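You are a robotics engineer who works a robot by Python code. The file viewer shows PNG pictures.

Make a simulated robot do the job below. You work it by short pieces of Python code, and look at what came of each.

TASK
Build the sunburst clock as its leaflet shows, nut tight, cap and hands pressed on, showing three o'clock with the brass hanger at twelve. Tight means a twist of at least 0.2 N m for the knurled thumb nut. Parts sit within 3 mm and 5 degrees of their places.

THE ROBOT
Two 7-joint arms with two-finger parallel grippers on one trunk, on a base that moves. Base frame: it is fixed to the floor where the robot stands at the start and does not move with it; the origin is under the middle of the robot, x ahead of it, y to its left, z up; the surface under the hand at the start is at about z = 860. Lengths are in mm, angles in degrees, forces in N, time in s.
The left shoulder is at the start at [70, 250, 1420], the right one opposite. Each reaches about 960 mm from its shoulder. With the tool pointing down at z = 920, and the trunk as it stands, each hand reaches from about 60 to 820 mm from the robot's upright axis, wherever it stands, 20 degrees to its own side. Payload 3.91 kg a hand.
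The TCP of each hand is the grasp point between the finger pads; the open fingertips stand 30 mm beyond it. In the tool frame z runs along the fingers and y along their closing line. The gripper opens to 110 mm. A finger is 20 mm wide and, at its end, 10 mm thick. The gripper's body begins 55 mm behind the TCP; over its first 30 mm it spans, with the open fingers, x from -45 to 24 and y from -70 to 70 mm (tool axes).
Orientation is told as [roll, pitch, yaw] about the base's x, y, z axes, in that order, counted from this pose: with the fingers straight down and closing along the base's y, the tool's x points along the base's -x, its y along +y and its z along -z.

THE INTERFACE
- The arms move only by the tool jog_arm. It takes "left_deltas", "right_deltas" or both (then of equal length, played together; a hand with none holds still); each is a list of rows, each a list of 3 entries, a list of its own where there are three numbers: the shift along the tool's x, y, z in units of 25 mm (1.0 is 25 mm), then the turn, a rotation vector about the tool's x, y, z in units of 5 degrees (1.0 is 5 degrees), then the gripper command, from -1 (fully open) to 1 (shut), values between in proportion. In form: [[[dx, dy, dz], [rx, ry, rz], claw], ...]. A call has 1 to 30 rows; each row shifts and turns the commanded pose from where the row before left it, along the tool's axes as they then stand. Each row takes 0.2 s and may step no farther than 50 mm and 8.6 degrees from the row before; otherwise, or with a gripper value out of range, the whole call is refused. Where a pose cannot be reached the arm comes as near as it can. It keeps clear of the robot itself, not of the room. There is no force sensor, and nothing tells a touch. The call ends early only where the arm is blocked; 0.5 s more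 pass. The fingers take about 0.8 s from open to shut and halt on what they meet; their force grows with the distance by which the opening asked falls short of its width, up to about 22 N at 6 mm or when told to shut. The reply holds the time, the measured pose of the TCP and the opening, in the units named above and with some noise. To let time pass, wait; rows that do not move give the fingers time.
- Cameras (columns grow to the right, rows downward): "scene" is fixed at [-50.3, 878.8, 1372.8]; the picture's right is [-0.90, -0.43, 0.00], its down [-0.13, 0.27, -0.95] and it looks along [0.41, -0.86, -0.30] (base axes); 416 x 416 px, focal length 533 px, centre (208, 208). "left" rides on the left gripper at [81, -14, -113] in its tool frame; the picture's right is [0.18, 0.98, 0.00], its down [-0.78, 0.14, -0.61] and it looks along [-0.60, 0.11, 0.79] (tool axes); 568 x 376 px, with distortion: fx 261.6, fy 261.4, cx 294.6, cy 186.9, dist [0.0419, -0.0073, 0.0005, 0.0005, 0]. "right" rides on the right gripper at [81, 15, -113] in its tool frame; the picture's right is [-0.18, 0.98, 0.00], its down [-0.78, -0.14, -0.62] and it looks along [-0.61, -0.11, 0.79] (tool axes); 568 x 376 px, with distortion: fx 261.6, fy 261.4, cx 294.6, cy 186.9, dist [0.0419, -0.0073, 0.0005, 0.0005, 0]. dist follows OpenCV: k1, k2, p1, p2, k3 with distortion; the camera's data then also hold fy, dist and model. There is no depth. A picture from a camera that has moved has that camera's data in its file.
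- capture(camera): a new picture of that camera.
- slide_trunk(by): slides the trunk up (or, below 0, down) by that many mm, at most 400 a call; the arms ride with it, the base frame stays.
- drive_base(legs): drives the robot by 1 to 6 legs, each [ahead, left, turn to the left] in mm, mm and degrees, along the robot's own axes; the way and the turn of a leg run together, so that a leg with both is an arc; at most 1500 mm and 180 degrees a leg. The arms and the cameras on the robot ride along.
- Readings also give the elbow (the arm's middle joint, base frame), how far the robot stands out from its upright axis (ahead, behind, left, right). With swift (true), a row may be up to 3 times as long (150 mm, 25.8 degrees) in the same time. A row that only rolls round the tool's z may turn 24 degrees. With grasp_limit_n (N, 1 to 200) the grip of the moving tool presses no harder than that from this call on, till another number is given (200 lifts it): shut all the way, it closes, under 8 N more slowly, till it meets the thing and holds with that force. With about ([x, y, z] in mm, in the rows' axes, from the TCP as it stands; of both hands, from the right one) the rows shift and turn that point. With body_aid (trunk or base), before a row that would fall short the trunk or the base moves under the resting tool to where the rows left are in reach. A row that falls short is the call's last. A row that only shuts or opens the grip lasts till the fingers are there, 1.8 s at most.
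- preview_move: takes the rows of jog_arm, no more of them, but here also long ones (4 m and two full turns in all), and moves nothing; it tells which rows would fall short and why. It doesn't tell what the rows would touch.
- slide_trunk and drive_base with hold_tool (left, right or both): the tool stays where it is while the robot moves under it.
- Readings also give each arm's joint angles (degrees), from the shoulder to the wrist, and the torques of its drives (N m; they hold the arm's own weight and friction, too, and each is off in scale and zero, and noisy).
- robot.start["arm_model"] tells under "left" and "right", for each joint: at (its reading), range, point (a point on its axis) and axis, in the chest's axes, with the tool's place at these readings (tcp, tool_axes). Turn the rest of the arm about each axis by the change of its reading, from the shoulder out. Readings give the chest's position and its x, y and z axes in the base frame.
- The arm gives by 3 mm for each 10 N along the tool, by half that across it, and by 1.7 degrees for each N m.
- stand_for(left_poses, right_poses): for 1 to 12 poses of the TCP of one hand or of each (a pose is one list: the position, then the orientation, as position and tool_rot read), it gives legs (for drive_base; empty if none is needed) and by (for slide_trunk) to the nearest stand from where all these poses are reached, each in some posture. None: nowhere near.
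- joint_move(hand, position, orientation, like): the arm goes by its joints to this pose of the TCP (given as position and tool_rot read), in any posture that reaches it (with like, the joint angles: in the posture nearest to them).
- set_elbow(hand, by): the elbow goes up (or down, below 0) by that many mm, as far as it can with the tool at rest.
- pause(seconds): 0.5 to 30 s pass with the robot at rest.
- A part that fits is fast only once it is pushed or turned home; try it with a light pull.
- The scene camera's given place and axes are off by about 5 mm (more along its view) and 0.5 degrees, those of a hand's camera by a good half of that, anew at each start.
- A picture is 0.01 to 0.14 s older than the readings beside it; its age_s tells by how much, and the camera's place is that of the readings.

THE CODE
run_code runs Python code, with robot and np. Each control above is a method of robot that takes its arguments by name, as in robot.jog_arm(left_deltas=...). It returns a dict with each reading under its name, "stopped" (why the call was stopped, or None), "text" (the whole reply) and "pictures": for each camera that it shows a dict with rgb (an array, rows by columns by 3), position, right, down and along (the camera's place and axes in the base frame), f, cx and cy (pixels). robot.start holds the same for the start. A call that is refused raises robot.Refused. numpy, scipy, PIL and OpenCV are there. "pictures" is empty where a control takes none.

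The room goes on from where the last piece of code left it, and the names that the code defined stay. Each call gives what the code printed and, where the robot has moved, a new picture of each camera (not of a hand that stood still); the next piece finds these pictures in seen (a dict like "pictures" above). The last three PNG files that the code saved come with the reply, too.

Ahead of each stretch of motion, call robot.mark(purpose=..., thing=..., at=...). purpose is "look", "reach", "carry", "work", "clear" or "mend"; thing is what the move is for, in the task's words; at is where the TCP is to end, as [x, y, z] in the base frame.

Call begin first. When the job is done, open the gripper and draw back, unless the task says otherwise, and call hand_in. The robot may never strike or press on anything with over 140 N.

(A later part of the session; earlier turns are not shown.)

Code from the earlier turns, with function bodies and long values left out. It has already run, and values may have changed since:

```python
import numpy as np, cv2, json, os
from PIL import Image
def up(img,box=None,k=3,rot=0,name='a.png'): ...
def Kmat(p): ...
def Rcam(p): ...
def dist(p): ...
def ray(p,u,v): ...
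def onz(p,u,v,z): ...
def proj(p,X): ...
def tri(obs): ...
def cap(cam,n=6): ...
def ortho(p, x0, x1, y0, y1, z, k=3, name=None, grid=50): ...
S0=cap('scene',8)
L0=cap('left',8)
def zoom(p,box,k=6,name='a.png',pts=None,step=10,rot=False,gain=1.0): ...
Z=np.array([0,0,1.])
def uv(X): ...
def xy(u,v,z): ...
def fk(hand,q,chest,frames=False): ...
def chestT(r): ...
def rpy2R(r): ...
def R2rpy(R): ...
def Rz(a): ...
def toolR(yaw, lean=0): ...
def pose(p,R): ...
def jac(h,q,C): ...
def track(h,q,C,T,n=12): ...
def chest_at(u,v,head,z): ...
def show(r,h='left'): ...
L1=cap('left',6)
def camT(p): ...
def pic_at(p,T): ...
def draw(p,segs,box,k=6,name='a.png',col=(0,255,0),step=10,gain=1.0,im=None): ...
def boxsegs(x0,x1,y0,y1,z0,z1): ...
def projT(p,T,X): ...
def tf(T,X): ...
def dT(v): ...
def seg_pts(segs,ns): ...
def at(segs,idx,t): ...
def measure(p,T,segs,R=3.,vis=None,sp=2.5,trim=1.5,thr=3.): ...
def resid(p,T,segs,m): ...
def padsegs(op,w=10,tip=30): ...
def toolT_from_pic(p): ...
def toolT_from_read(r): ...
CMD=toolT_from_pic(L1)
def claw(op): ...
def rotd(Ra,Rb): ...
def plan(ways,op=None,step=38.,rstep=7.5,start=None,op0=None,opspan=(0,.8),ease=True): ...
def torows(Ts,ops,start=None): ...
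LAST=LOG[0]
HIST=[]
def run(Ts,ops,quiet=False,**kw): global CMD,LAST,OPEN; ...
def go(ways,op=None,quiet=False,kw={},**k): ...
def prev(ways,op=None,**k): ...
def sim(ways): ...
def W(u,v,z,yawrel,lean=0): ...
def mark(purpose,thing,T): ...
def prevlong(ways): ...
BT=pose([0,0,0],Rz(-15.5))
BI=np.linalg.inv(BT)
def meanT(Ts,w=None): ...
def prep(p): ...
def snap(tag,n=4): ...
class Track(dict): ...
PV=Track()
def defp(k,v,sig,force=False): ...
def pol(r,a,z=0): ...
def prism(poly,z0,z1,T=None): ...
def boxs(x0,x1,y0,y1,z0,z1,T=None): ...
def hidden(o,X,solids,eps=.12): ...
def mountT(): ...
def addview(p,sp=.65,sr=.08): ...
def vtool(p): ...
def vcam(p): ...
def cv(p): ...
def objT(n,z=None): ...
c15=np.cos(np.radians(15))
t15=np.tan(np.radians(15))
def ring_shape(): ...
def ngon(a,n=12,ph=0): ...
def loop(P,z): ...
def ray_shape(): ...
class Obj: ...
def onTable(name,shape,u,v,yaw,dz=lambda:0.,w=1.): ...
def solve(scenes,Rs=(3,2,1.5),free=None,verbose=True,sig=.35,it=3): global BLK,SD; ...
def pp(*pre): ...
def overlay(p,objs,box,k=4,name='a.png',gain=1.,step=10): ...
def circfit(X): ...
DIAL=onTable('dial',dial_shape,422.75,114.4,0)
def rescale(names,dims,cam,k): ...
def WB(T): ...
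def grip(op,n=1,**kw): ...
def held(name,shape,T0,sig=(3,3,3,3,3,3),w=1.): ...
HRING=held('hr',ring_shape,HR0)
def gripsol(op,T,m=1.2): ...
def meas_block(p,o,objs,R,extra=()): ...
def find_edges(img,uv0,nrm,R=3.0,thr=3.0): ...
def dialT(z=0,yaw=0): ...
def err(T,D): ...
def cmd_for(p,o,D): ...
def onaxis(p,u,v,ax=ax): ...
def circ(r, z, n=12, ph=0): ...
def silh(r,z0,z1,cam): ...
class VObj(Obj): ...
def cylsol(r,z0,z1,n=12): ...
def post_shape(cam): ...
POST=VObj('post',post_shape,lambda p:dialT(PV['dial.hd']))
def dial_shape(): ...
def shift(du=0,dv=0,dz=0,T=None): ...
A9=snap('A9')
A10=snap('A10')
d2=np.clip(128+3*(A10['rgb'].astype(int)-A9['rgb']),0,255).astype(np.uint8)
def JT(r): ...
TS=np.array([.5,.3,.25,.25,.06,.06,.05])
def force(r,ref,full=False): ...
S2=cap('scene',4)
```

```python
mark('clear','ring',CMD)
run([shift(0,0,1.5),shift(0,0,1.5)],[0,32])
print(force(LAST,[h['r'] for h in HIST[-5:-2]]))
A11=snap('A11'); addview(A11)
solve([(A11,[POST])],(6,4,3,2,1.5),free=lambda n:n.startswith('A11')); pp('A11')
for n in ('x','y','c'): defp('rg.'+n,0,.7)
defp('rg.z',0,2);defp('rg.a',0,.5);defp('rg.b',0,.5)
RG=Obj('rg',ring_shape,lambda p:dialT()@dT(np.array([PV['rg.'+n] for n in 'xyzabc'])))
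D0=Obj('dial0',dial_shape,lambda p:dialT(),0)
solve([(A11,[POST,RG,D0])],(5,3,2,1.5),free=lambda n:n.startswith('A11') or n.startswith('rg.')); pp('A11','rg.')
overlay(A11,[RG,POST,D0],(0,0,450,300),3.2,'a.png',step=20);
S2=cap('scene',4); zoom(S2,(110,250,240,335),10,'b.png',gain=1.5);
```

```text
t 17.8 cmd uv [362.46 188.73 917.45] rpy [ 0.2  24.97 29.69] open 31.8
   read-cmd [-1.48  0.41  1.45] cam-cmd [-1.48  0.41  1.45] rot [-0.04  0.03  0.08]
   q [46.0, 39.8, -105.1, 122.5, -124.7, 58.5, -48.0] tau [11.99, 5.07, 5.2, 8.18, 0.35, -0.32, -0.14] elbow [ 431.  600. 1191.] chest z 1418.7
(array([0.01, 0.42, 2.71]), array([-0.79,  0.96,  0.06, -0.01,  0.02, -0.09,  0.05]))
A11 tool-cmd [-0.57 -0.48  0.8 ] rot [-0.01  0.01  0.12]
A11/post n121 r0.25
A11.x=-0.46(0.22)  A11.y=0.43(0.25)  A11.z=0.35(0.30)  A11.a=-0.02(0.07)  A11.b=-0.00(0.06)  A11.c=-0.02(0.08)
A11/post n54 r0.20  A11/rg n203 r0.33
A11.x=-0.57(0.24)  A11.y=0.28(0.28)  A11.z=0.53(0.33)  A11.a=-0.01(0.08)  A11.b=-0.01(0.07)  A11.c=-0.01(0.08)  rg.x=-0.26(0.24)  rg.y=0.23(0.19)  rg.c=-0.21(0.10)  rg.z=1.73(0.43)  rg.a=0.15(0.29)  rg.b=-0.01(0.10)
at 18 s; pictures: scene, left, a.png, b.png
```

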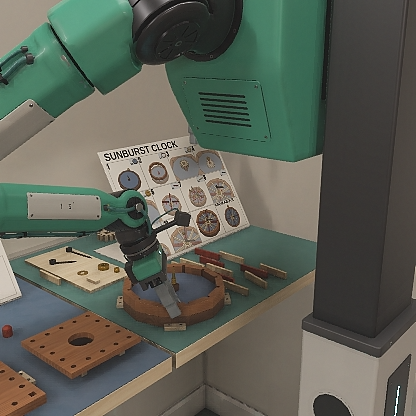

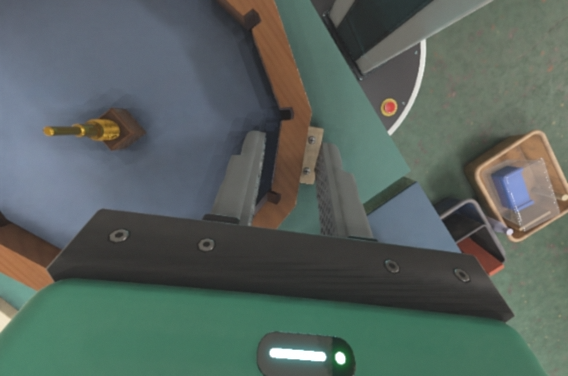

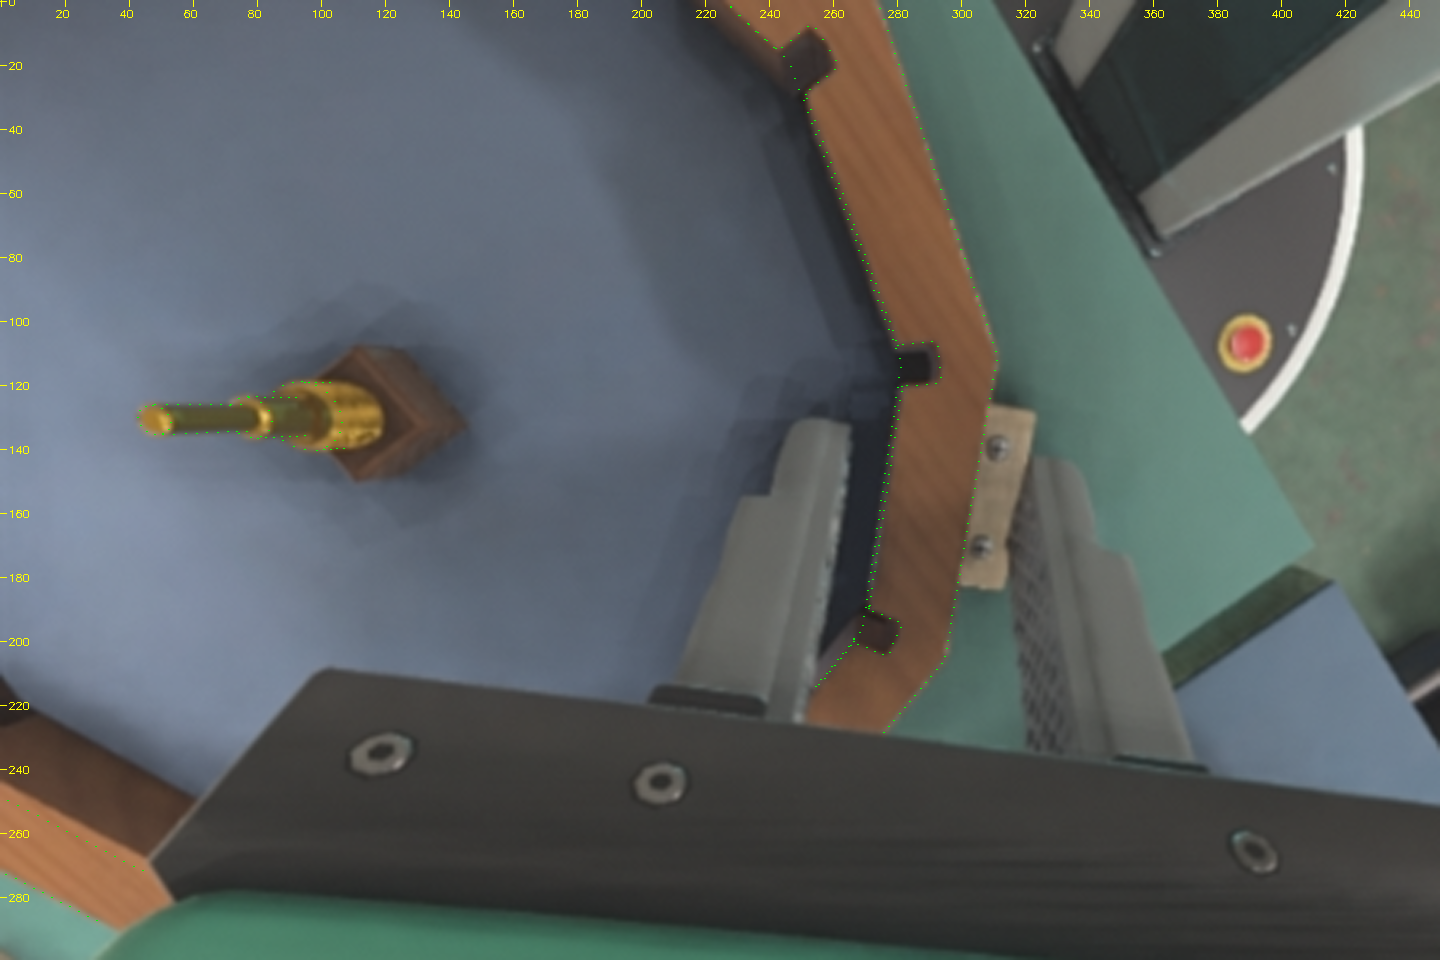

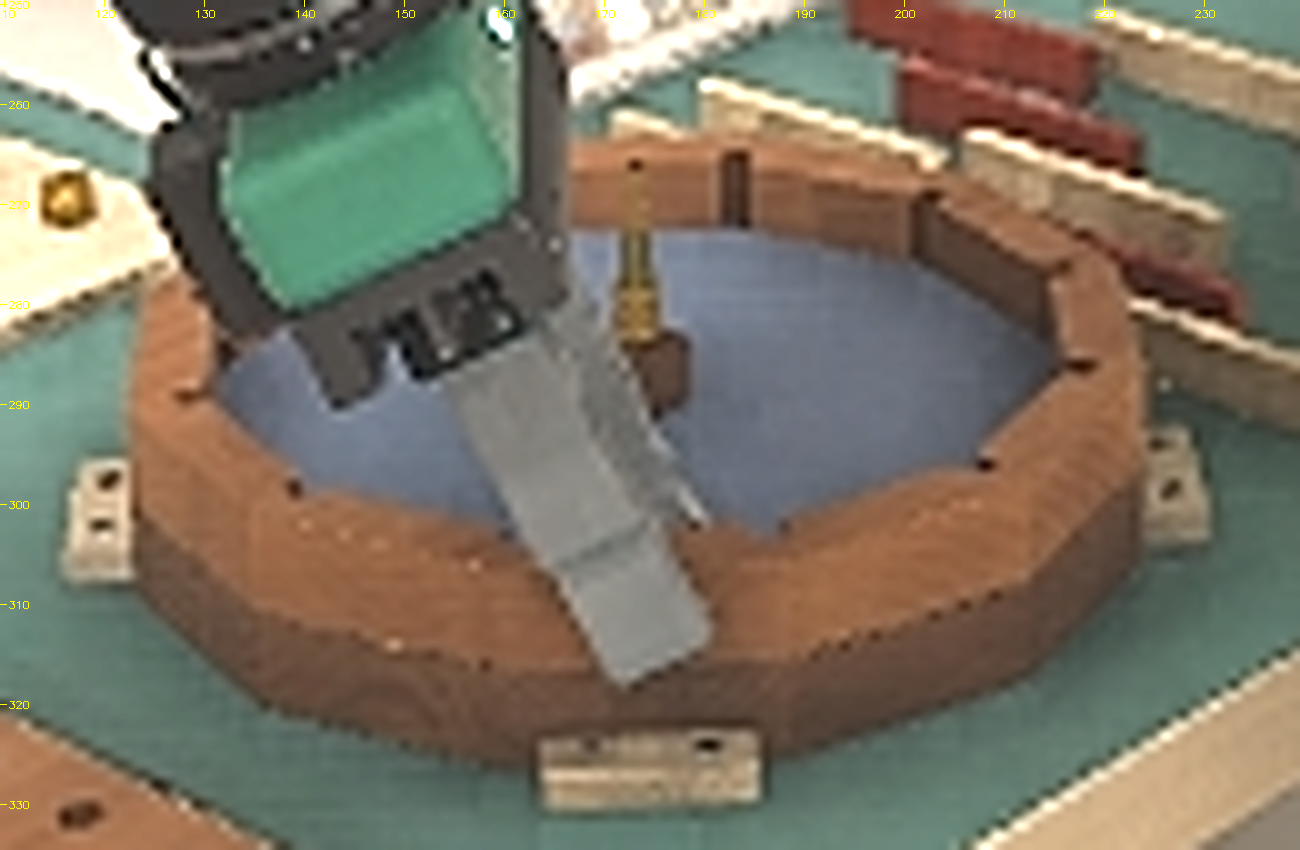

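```python
D0=Obj('dial0',dial_shape,DIAL.place,0)
q1=cv(L1); q0=cv(L0)
print('hub',onz(q1,165.3,114.3,873))
print('square',[onz(q1,*x,873)[:2] for x in [(160,108.5),(169.5,110.5),(171.5,120.5),(161.5,118)]])
print('tooth',[onz(q1,*x,873)[:2] for x in [(184.5,111.5),(178,101.5),(169,96.5),(162,128.5)]])
print('foot',onz(q1,226,88,860),onz(q1,172,78.5,860),'table back',onz(q1,200,150,858),onz(q1,335,165,858))
for n,o in dict(one=[(q0,None,None)],five=[(q0,113,132),(q1,171.3,11)],S=[(q0,35,231),(q1,120,124)],trayBL=[(q0,240,203),(q1,316.7,145.7)],hour=[(q0,235.3,172.5),(q1,307.1,102.3)],minute=[(q0,190.8,173),(q1,257.2,116.5)],l2=[(q0,324.5,160.3),(q1,419,52.5)]).items():
    if n!='one': print(n,*tri(o))
n_=np.array([np.cos(np.radians(35)),0,-np.sin(np.radians(35))])
for nm,(a,b) in [('top1',(1,133)),('top2',(130,152)),('edge',(150,141)),('edge2',(194,1)),('five',(171.3,11))]:
    d=ray(q1,a,b); o=q1['position']; tt=(np.array([585.3,0,862])-o)@n_/(d@n_); print(nm,o+d*tt)
print('leaflet2 right edge',[ (lambda d:q1['position']+d*((307-q1['position'][1])/d[1]))(ray(q1,*x)) for x in [(419,53),(436,200)]])
zoom(L1,(140,80,210,155),14,'a.png',gain=1.3);
```

```text
hub [830.05 -41.69 873.  ]
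square [array([821.98, -48.39]), array([822.54, -34.69]), array([838.8 , -33.47]), array([837.41, -48.18])]
tooth [array([819.89, -12.42]), array([805.69, -20.7 ]), array([800.46, -32.96]), array([855.7 , -49.71])]
foot [776.68  47.11 860.  ] [777.79 -30.8  860.  ] table back [894.6    3.65 858.  ] [882.32 248.49 858.  ]
five [ 670.69   32.91 1014.06] [array([0.47, 0.14]), array([-0.56, -0.18])]
S [ 724.69   26.43 1109.02] [array([4.5 , 0.07]), array([-5.18, -0.49])]
trayBL [845.29 203.43 864.31] [array([0.37, 0.26]), array([-0.48, -0.22])]
hour [772.   170.6  870.15] [array([0.32, 0.21]), array([-0.42, -0.17])]
minute [808.55  97.64 869.95] [array([0.31, 0.15]), array([-0.36, -0.11])]
l2 [679.7  307.39 866.11] [array([0.37, 0.33]), array([-0.61, -0.27])]
top1 [ 751.59  -54.29 1099.48]
top2 [ 751.53   25.83 1099.4 ]
edge [ 745.26   36.68 1090.45]
edge2 [664.87  40.09 975.64]
five [674.38  24.35 989.21]
leaflet2 right edge [array([680.01, 307.  , 869.75]), array([ 787.34,  307.  , 1053.86])]
at 18 s; pictures: a.png
```

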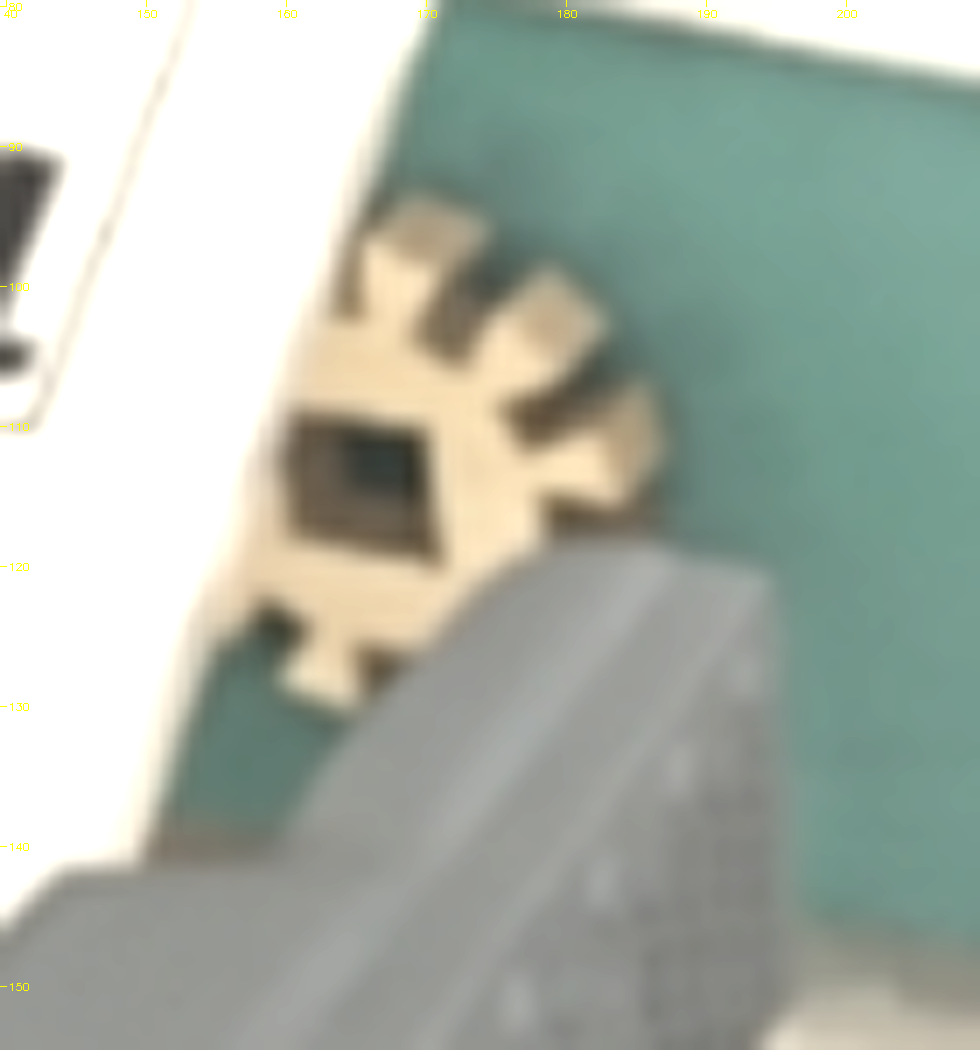

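```python
ways=[W(363,188.5,960,45.2,25),W(420,185,1020,55,27),W(620,150,1050,85,33),W(790,85,1050,94,35)]
sim(ways); prev(ways,68,opspan=(.2,.8))
mark('reach','hub',W(829,-29,888,94,35))
go(ways,68,opspan=(.2,.8),step=40)
B1=snap('B1'); addview(B1)
zoom(B1,(0,0,568,260),2.6,'a.png',step=20);
```

```text
sim [  49.   41. -103.  127. -122.   62.  -46.] 0.0 elbow [ 438.  607. 1209.] wrist [ 420.  245. 1132.]
 sim [  55.   44.  -96.  129. -112.   62.  -41.] 0.0 elbow [ 449.  622. 1242.] wrist [ 470.  256. 1189.]
 sim [  59.   38.  -84.  108. -101.   56.  -31.] 0.0 elbow [ 484.  591. 1252.] wrist [ 629.  253. 1209.]
 sim [ 63.  20. -79.  74. -92.  56. -41.] 0.0 elbow [ 547.  476. 1250.] wrist [ 782.  194. 1206.]
15 rows: every row is in reach
t 21.4 cmd uv [ 790.   85. 1050.] rpy [ 0.  35.  78.5] open 67.5
   read-cmd [-0.3   0.03  0.4 ] cam-cmd [-0.3   0.03  0.4 ] rot [-0.01  0.1   0.16]
   q [63.2, 20.5, -79.2, 75.8, -93.0, 55.7, -39.8] tau [26.44, 0.62, 9.78, 5.13, 0.41, -0.51, -0.07] elbow [ 547.  481. 1249.] chest z 1419.6
B1 tool-cmd [ 0.38 -0.42 -0.33] rot [0.02 0.07 0.19]
at 21 s; pictures: scene, left, a.png
```

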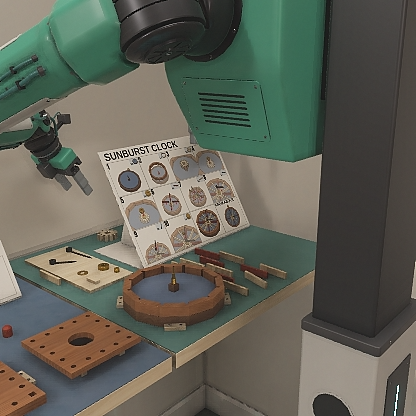

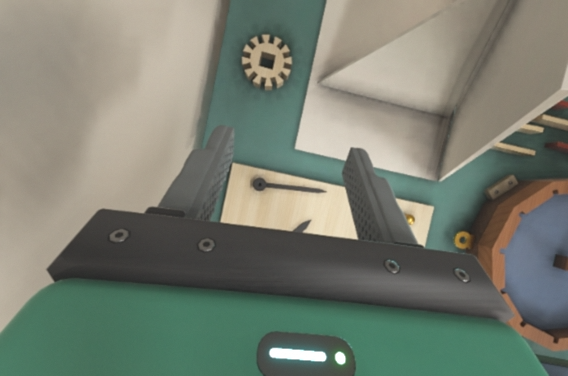

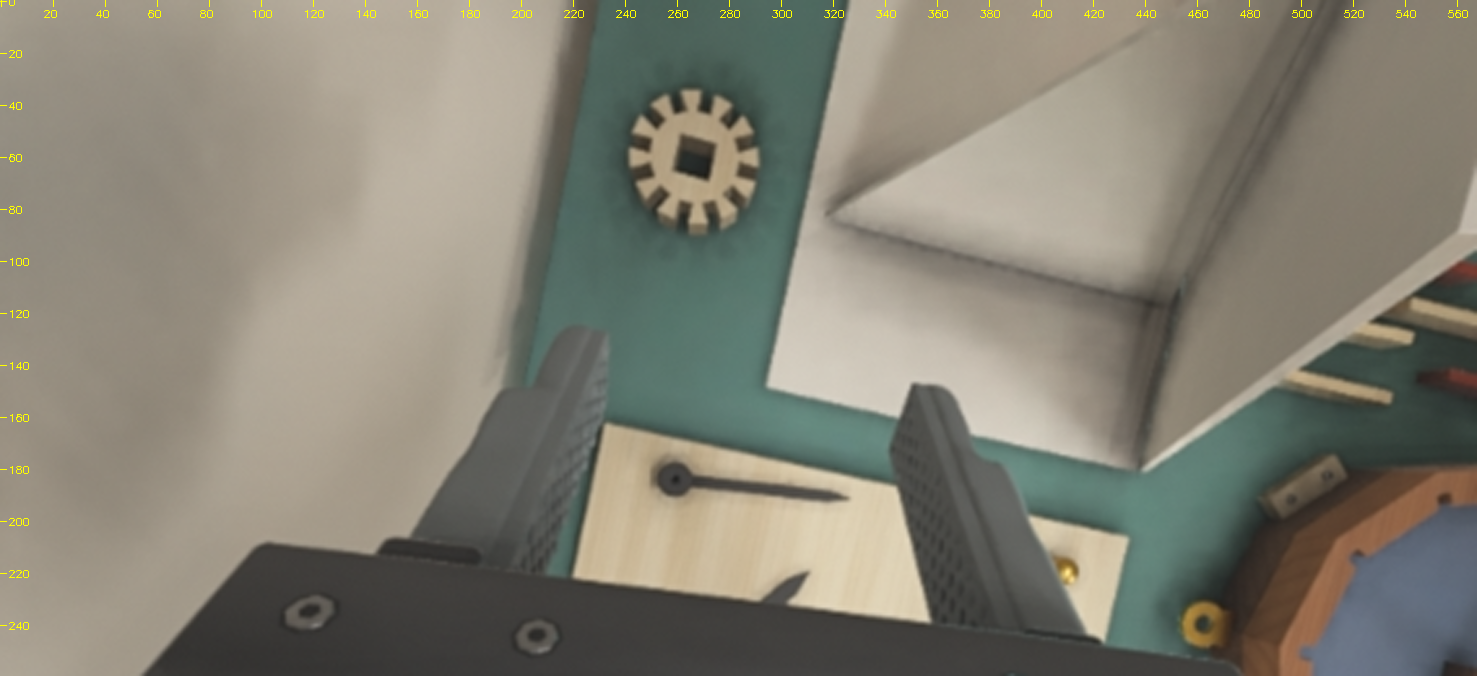

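```python
for k,v,sg in [('hub.a',28,3),('hub.h',15,3),('hub.sw',6.8,1),('hub.rs',20,3),('hub.q',17,2)]: defp(k,v,sg)
def hub_shape():
    a,h,w,rs,q=[PV['hub.'+k] for k in('a','h','sw','rs','q')]; S=[];So=[]; ro=a/c15-w/2*t15; H=Z*h
    for k in range(12):
        R=Rz(30*k); R2=Rz(30*k+30); o0=R@[ro,w/2,0]; o1=R2@[ro,-w/2,0]; i0=R@[rs,w/2,0]; i1=R2@[rs,-w/2,0]; j0=R@[rs,-w/2,0]
        S+=[(o0+H,o1+H),(o0+H,i0+H),(o1+H,i1+H),(i0+H,j0+H),(o0,o1),(o0,o0+H),(o1,o1+H)]; So.append(([o0,o1,i1,i0],0,h))
    sq=ngon(q/2,4,45); S+=loop(sq,h)+loop(sq,0); co=ngon(rs,12,15)
    for k in range(4): So.append(([sq[k],sq[(k+1)%4]]+[co[(3*k+1+j)%12] for j in (3,2,1,0)],0,h))
    return np.array(S),So
qb=cv(B1); print(onz(qb,266.5,60,873),[onz(qb,*x,873)[:2] for x in [(261.5,50.5),(275.5,55),(272,69),(259,64.5),(241,60),(291.5,60)]])
print('gusset',onz(qb,317,82,860),onz(qb,448,118,860),'foot',onz(qb,294,148,860),onz(qb,325,1,860),'edge',onz(qb,229,1,858),onz(qb,202,147,858))
X=onz(qb,317,82,860); d=ray(qb,440,11); print('gusset edge',qb['position']+d*((X[1]-qb['position'][1])/d[1]))
d=ray(qb,567,89); print('leaflet TL',qb['position']+d*((47-qb['position'][1])/d[1]))
HUB0=onTable('hub0',hub_shape,*onz(qb,266.5,60,873)[:2],0)
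solve([(B1,[HUB0])],(3,2,1.5),free=lambda n:n.startswith('hub')); pp('hub')
overlay(B1,[HUB0],(230,20,305,100),12,'a.png'); overlay(B1,[RG,POST,D0],(450,165,568,360),6,'b.png');
```

```text
[829.74 -41.35 873.  ] [array([837.26, -49.98]), array([821.01, -49.3 ]), array([821.7 , -33.31]), array([836.91, -34.38]), array([857.25, -33.98]), array([802.18, -48.64])]
gusset [766.61 -36.94 860.  ] [592.39 -33.55 860.  ] foot [777.04  46.87 860.  ] [ 777.83 -129.46  860.  ] edge [885.6  -99.74 858.  ] [884.1   70.07 858.  ]
gusset edge [ 719.37  -36.94 1020.63]
leaflet TL [ 735.14   47.   1121.28]
B1/hub0 n100 r0.09
hub.a=27.71(0.11)  hub.h=15.51(0.55)  hub.sw=6.43(0.13)  hub.rs=19.01(0.12)  hub.q=16.58(0.21)  hub0.u=829.44(0.08)  hub0.v=-41.25(0.21)  hub0.yaw=-0.09(0.15)
at 21 s; pictures: a.png, b.png
```

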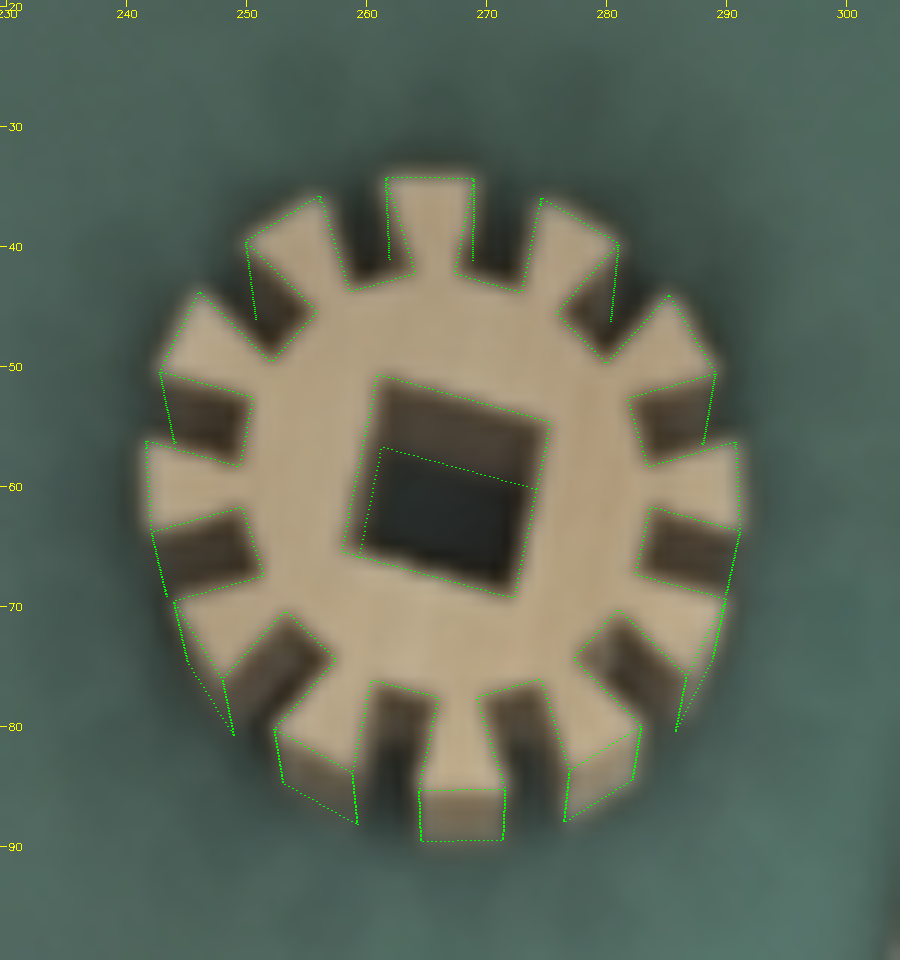

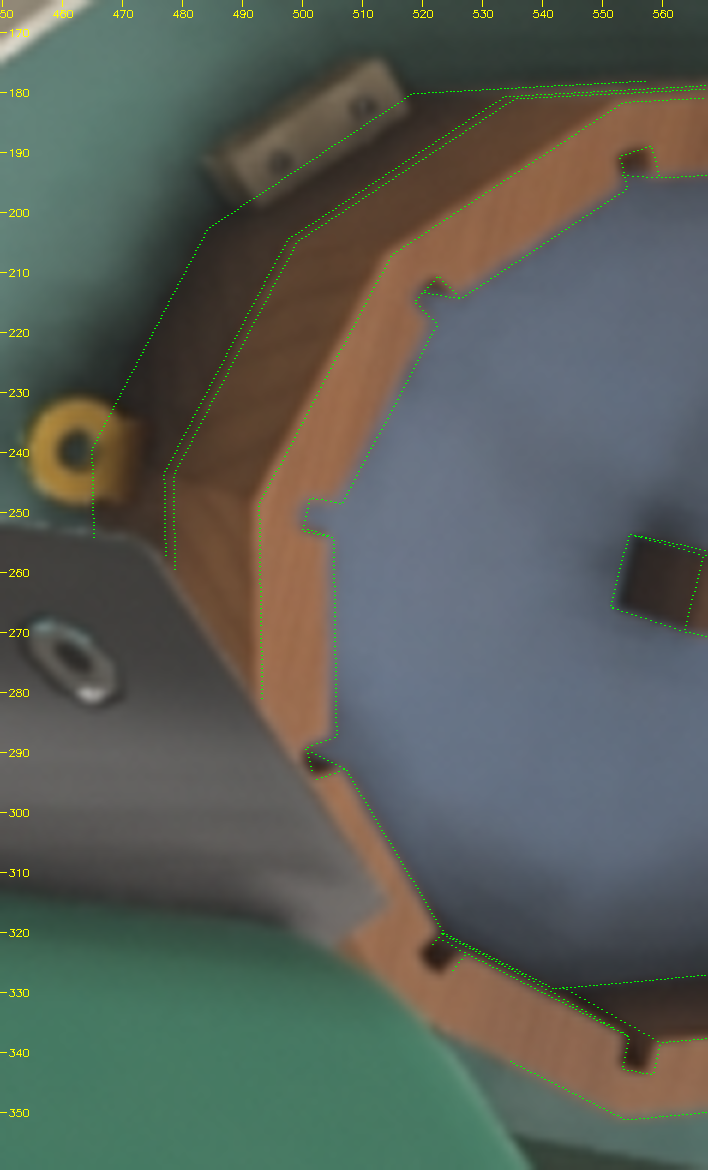

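```python
def leafdist(X):
    out=[]
    for u0,v0,v1 in ((585,-375,48),(680,307,740)):
        e=np.array([.5,0,.866]); o=np.array([u0,0,861.]); t=np.clip((X-o)@e,0,302); Q=o+t[:,None]*e; Q[:,1]=np.clip(X[:,1],v0,v1); out.append(np.linalg.norm(X-Q,axis=1).min())
    return np.round(out)
def sim(ways,dz=0):
    q=LAST['left_joint angles']; C=chestT(LAST); C[2,3]+=dz
    for T in ways:
        q,e,pts=track('left',q,C,T); a,b=uv(pts[3]),uv(pts[5])
        print(' sim',q.round(0),round(e,1),'elbow',a.round(0),'wrist',b.round(0),'forearm to leaflets',leafdist(np.linspace(a,b,40)),'wrist',leafdist(np.linspace(b,uv(T[:3,3]),20)))
hc=np.array([PV['hub0.u'],PV['hub0.v'],0]); yw=105+PV['hub0.yaw']; g=hc+pol(10.5,yw)
sim([W(790,85,960,94,35),W(815,20,935,103,35),W(g[0],g[1],925,yw,35),W(g[0],g[1],891,yw,35)],-90)
def trunk(by,**kw):
    global LAST,CMD
    z0=LAST['chest position'][2]; r=robot.slide_trunk(by=by,**kw); LAST=r
    if not kw.get('hold_tool'): CMD[2,3]+=by
    print('trunk',r['stopped'],z0,'->',r['chest position'][2],'read-cmd',uv(np.array(r['left_position'])-CMD[:3,3]),'right',uv(r['right_position'])); return r
trunk(-90)
prev([W(815,20,935,103,35),W(g[0],g[1],925,yw,35),W(g[0],g[1],891,yw,35)])
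```

```text
sim [ 63.  20. -79.  74. -93.  56. -40.] 0.0 elbow [ 549.  478. 1160.] wrist [ 782.  194. 1116.] forearm to leaflets [153. 101.] wrist [124. 120.]
 sim [ 63.  10. -81.  64. -99.  50. -30.] 0.0 elbow [ 560.  410. 1152.] wrist [ 791.  126. 1091.] forearm to leaflets [101. 129.] wrist [100. 182.]
 sim [ 63.   2. -81.  54. -99.  49. -30.] 0.0 elbow [ 564.  352. 1151.] wrist [ 799.   74. 1081.] forearm to leaflets [ 74. 157.] wrist [ 80. 233.]
 sim [ 61.  -0. -81.  49. -99.  47. -34.] 0.0 elbow [ 555.  339. 1137.] wrist [ 799.   74. 1047.] forearm to leaflets [ 85. 155.] wrist [ 96. 233.]
trunk None 1419.6 -> 1328.6 read-cmd [-0.91 -0.03  1.6 ] right [ 619.7 -231.1 1069.8]
6 rows: every row is in reach
at 23 s; pictures: scene, right, left
```

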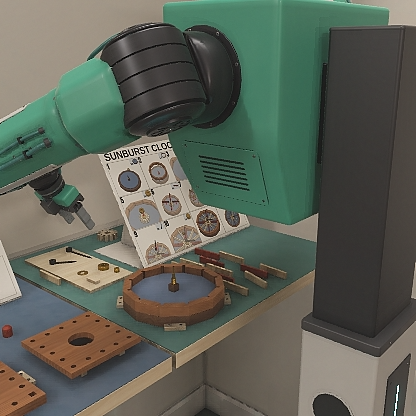

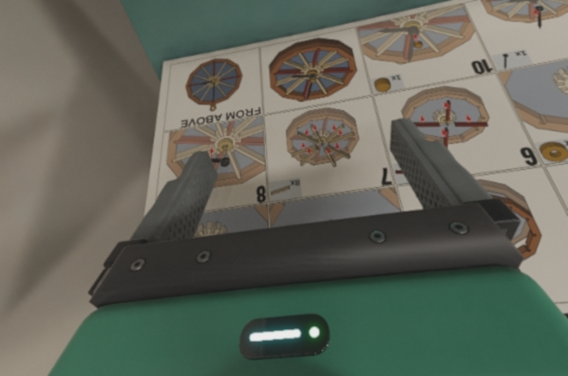

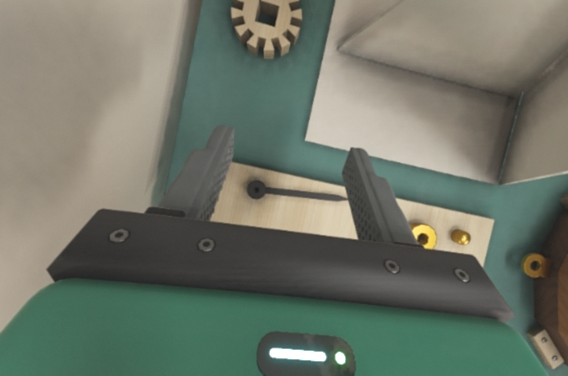

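```python
B2=snap('B2'); addview(B2); R2=cap('right',4); zoom(R2,(150,0,568,230),3.5,'b.png',step=0,gain=1.4); Image.open('b.png').rotate(180).save('b.png')
go([W(815,20,932,103,35),W(g[0],g[1],912,yw,35)],step=30)
B3=snap('B3'); addview(B3)
solve([(B1,[HUB0]),(B2,[HUB0]),(B3,[HUB0])],(5,3,2,1.5),free=lambda n:n[:3] in('hub','B1.','B2.','B3.')); pp('hub','B')
print('hub in tool',tf(np.linalg.inv(vtool(B3)),HUB0.place(B3)[:3,3]),'tool',vtool(B3)[:3,3])
overlay(B3,[HUB0],(100,0,480,250),3.6,'a.png',step=20);
```

```text
B2 tool-cmd [-0.27 -0.65  1.41] rot [0.08 0.17 0.22]
t 25.4 cmd uv [826.74 -31.1  912.  ] rpy [ 0.   35.   89.41] open 67.5
   read-cmd [ 0.14 -1.1  -0.8 ] cam-cmd [ 0.14 -1.1  -0.8 ] rot [-0.01 -0.2   0.01]
   q [62.6, 1.8, -82.0, 54.1, -99.6, 48.0, -30.2] tau [27.95, -3.75, 8.11, 5.32, 0.45, -0.4, -0.18] elbow [ 563.  351. 1149.] chest z 1328.6
B3 tool-cmd [ 0.4  -1.23 -0.87] rot [ 0.01 -0.25  0.06]
B1/hub0 n102 r0.10  B2/hub0 n142 r0.11  B3/hub0 n207 r0.08
B1.x=0.35(0.43)  B1.y=0.27(0.43)  B1.z=0.18(0.57)  B1.a=-0.02(0.07)  B1.b=0.01(0.07)  B1.c=-0.01(0.07)  hub.a=27.73(0.07)  hub.h=15.55(0.28)  hub.sw=6.41(0.04)  hub.rs=18.94(0.06)  hub.q=16.53(0.09)  hub0.u=829.13(0.40)  hub0.v=-41.71(0.42)  hub0.yaw=-0.06(0.07)  B2.x=0.25(0.39)  B2.y=-0.47(0.41)  B2.z=0.37(0.51)  B2.a=0.01(0.07)  B2.b=0.00(0.08)  B2.c=-0.02(0.07)  B3.x=-0.30(0.44)  B3.y=0.04(0.40)  B3.z=-1.02(0.36)  B3.a=-0.00(0.08)  B3.b=-0.02(0.08)  B3.c=0.01(0.07)
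hub in tool [-22.28   0.5   50.4 ] tool [826.89 -31.54 911.8 ]
at 25 s; pictures: scene, left, b.png, a.png
```

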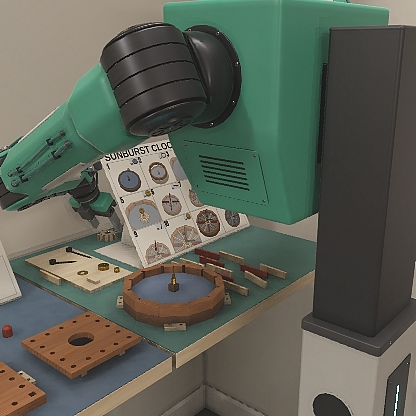

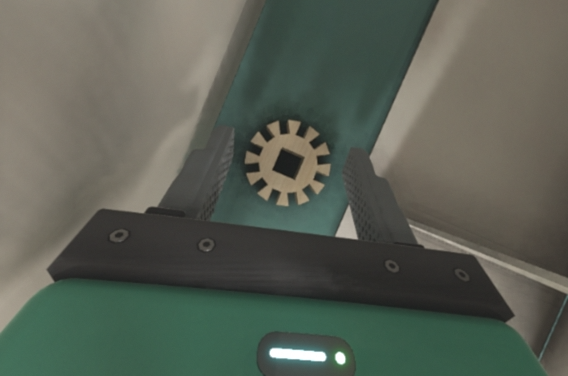

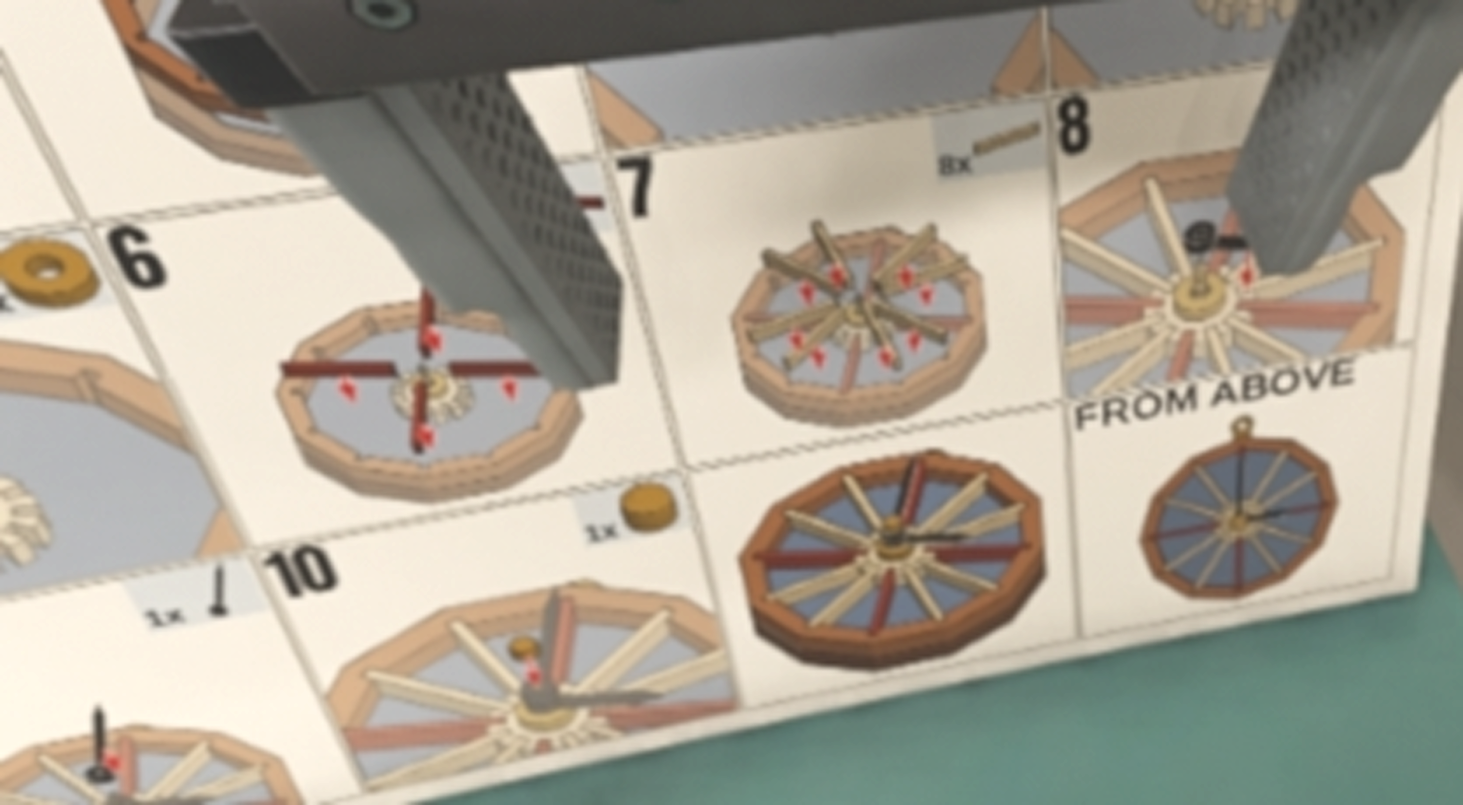

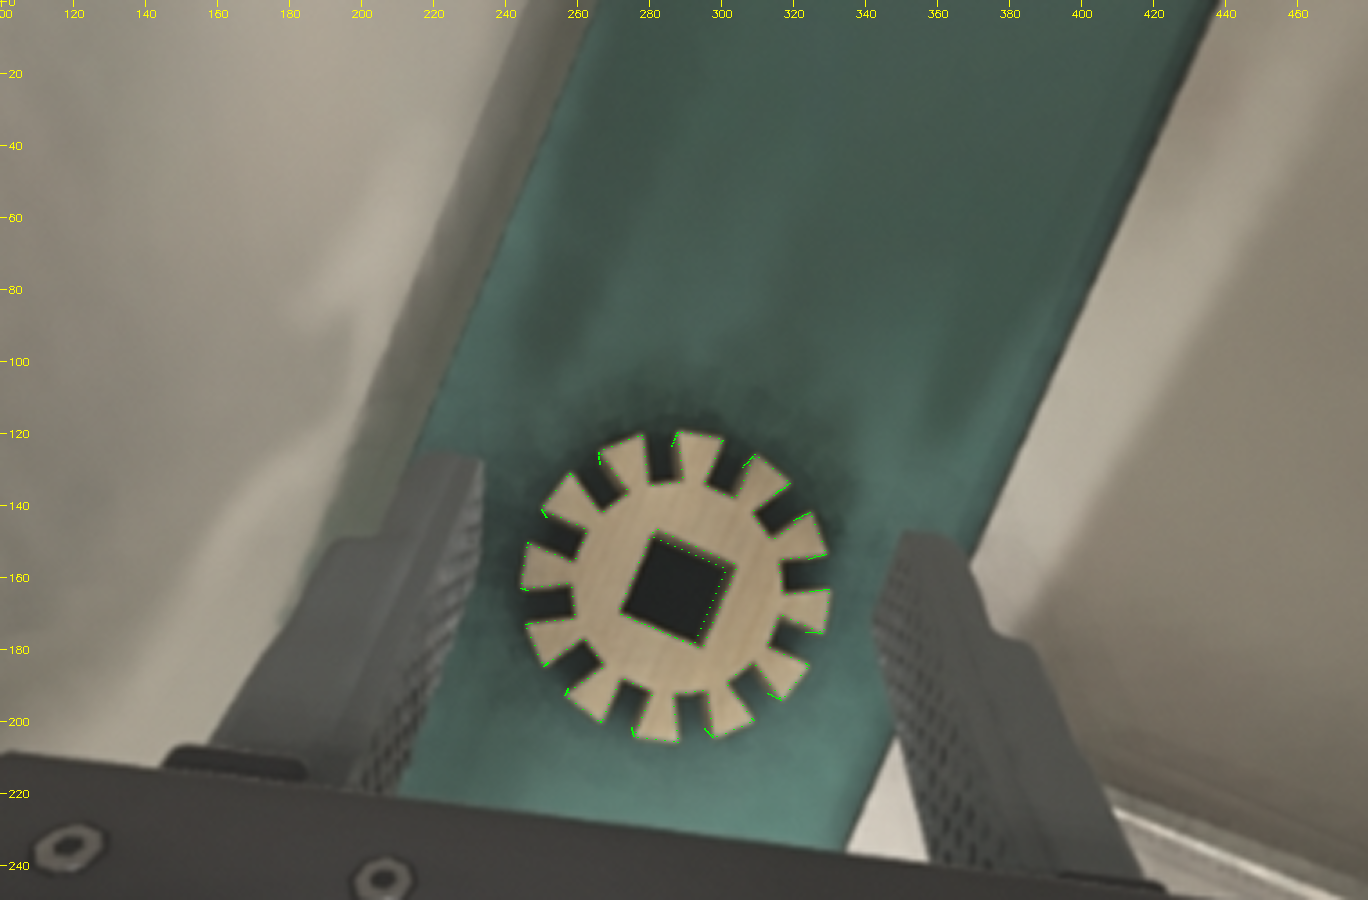

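```python
def cmd_tool(p,Tb): return p['cmd']@np.linalg.inv(vtool(p))@Tb
def WBn(u,v,z,yaw,lean=0): return BI@W(u,v,z,yaw,lean)
hc=np.array([PV['hub0.u'],PV['hub0.v'],0]); yw=105+PV['hub0.yaw']; g=hc+pol(10.5,yw)
ref=[LAST]
go([cmd_tool(B3,WBn(g[0],g[1],891.3,yw,35))],step=14); print(force(LAST,ref)[0])
grip(0); print(force(LAST,ref)[0])
B4=snap('B4'); addview(B4)
H0=np.linalg.inv(vtool(B4))@HUB0.place(B4); H0[1,3]=0
HHUB=held('hh',hub_shape,H0,sig=(2,2,2,.3,.3,2))
solve([(B4,[HHUB])],(4,3,2,1.5),free=lambda n:n.startswith('hh.')); pp('hh.'); print(HHUB.rel())
overlay(B4,[HHUB],(200,80,380,230),6,'a.png',step=20);
```

```text
t 26.3 cmd uv [826.27 -31.23 891.5 ] rpy [ 0.06 35.26 89.53] open 67.5
   read-cmd [-0.12 -0.24  0.2 ] cam-cmd [-0.12 -0.24  0.2 ] rot [-0.03 -0.16  0.27]
   q [61.0, 0.9, -81.9, 51.5, -99.2, 46.3, -32.7] tau [27.03, -5.07, 7.34, 5.82, 0.39, -0.59, -0.1] elbow [ 554.  346. 1136.] chest z 1328.6
[-1.21  3.02  2.91]
t 27.3 cmd uv [826.27 -31.23 891.5 ] rpy [ 0.06 35.26 89.53] open 54.5
   read-cmd [ 0.05 -0.09  0.2 ] cam-cmd [ 0.05 -0.09  0.2 ] rot [-0.3  -0.26 -0.05]
   q [61.0, 0.8, -81.6, 51.1, -98.7, 46.6, -33.2] tau [27.93, -5.02, 7.6, 4.74, 0.42, -0.37, -0.12] elbow [ 557.  346. 1138.] chest z 1328.6
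[-0.53  1.58  2.08]
B4 tool-cmd [0.42 0.15 0.22] rot [-0.29 -0.19 -0.03]
B4/hh n248 r0.11
hh.x=-0.12(0.06)  hh.y=0.34(0.06)  hh.z=-0.01(0.16)  hh.a=0.04(0.24)  hh.b=-0.02(0.24)  hh.c=0.10(0.06)
[[  0.21  -0.79   0.58 -10.94]
 [ -0.97  -0.26   0.01   0.03]
 [  0.14  -0.56  -0.82  33.93]
 [  0.     0.     0.     1.  ]]
at 27 s; pictures: scene, left, a.png
```

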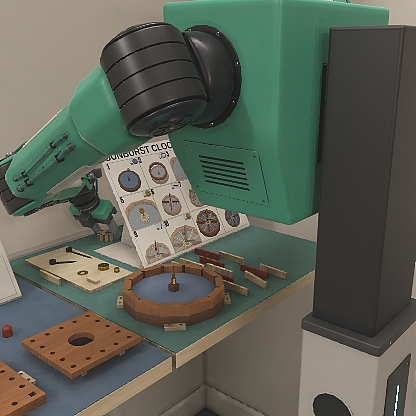

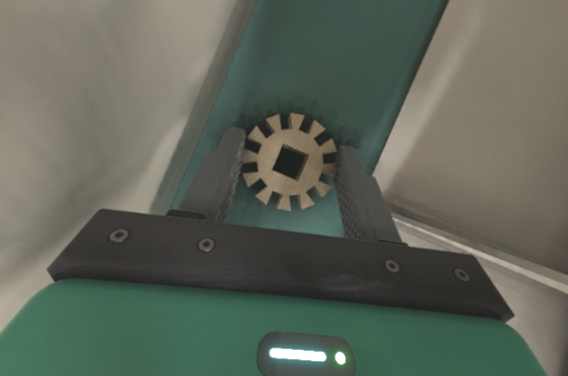

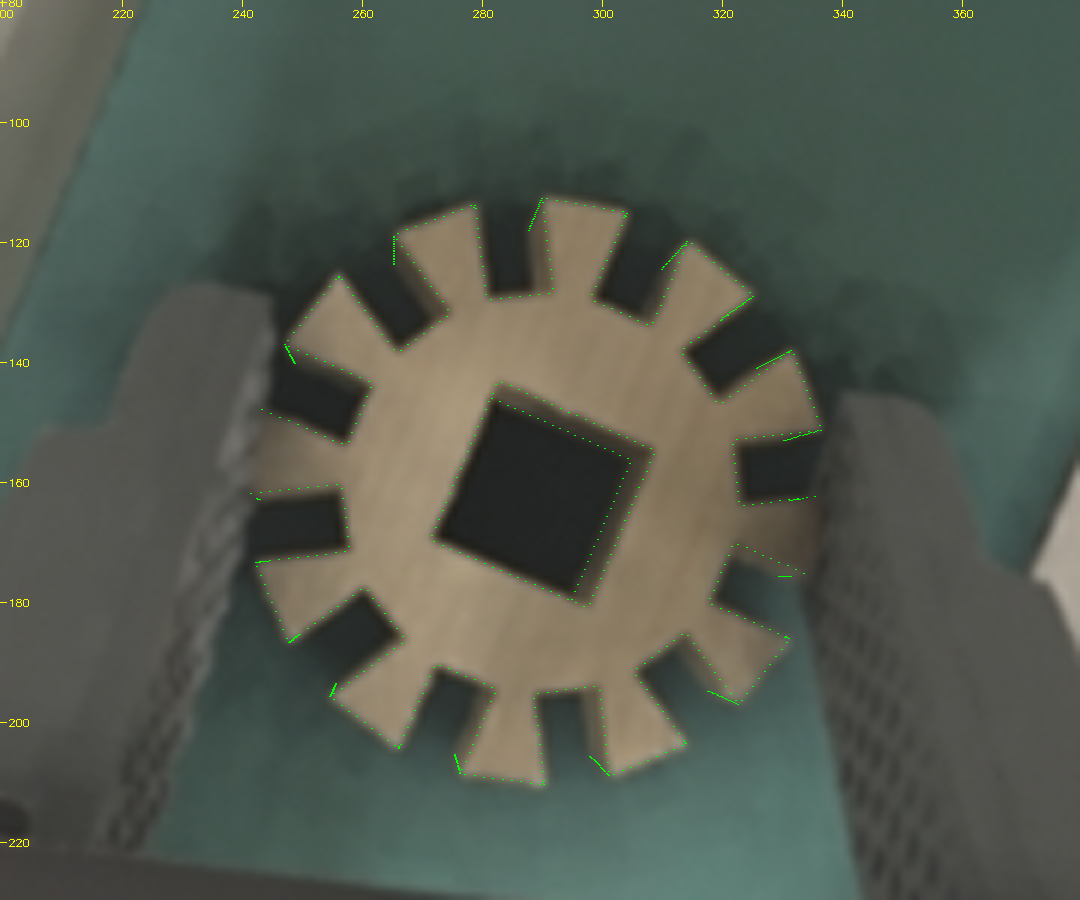

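```python
def faceT(z=0,yaw=0): return dialT(PV['dial.hd']+z,yaw)
def toolfor(o,D): return BT@D@np.linalg.inv(o.rel())
Tt=toolfor(HHUB,faceT(31)); pt=uv(Tt[:3,3]); print(pt,R2rpy(Tt[:3,:3]))
ways=[W(825,-27,912,105,35),W(795,70,945,105,35),W(620,150,990,105,35),shift(12,3,48,Tt),shift(0,0,28,Tt),Tt]
sim(ways); r=prev(ways)
mark('carry','hub',toolfor(HHUB,faceT(0)))
if 'every row' in r['text']:
    go(ways,step=34)
    B5=snap('B5'); addview(B5)
    PV['rg.z']=1.5
    solve([(B5,[HHUB,RG,D0,POST])],(5,3,2,1.5),free=lambda n:n[:3] in('hh.','B5.')); pp('hh.','B5')
    print(err(HHUB.place(B5),faceT()))
    overlay(B5,[HHUB,RG,D0,POST],(100,0,480,250),3.6,'a.png',step=20);
```

```text
[420.07 124.62 947.76] [ 0.4  35.1  89.63]
 sim [ 62.   2. -82.  54. -99.  48. -31.] 0.0 elbow [ 561.  353. 1145.] wrist [ 797.   78. 1068.] forearm to leaflets [ 80. 153.] wrist [ 86. 229.]
 sim [  63.   19.  -82.   75. -101.   50.  -25.] 0.0 elbow [ 549.  470. 1156.] wrist [ 767.  175. 1101.] forearm to leaflets [133. 114.] wrist [116. 139.]
 sim [  60.   41.  -84.  116. -116.   52.   -0.] 0.0 elbow [ 477.  607. 1172.] wrist [ 592.  255. 1146.] forearm to leaflets [248. 225.] wrist [108. 193.]
 sim [  47.   40.  -89.  141. -145.   66.   25.] 0.0 elbow [ 440.  600. 1113.] wrist [ 405.  233. 1151.] forearm to leaflets [354. 334.] wrist [215. 334.]
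 sim [  44.   40.  -91.  140. -150.   65.   25.] 0.0 elbow [ 429.  598. 1100.] wrist [ 393.  230. 1131.] forearm to leaflets [352. 336.] wrist [214. 338.]
 sim [  42.   40.  -92.  137. -153.   61.   24.] 0.0 elbow [ 419.  600. 1092.] wrist [ 393.  230. 1103.] forearm to leaflets [341. 342.] wrist [201. 329.]
17 rows: every row is in reach
t 31.3 cmd uv [420.07 124.62 947.76] rpy [ 0.4  35.1  89.63] open 54.5
   read-cmd [-0.4   0.7   0.94] cam-cmd [-0.4   0.7   0.94] rot [ 0.24 -0.1  -0.06]
   q [40.6, 39.9, -91.6, 137.3, -153.4, 62.2, 23.4] tau [11.41, 4.94, 5.33, 9.62, 0.04, -0.4, -0.08] elbow [ 409.  600. 1088.] chest z 1331.4
B5 tool-cmd [-0.51  0.77  0.14] rot [ 0.21 -0.08  0.02]
B5/hh n248 r0.14  B5/rg n497 r0.17  B5/post n42 r1.00
hh.x=-0.12(0.06)  hh.y=0.36(0.06)  hh.z=-0.03(0.16)  hh.a=0.10(0.24)  hh.b=-0.09(0.25)  hh.c=0.15(0.06)  B5.x=-1.27(0.08)  B5.y=-0.24(0.09)  B5.z=0.65(0.06)  B5.a=-0.06(0.05)  B5.b=-0.05(0.06)  B5.c=0.09(0.03)
[-0.36  1.59 29.84  0.24 -0.22  0.04]
at 31 s; pictures: scene, left, a.png
```

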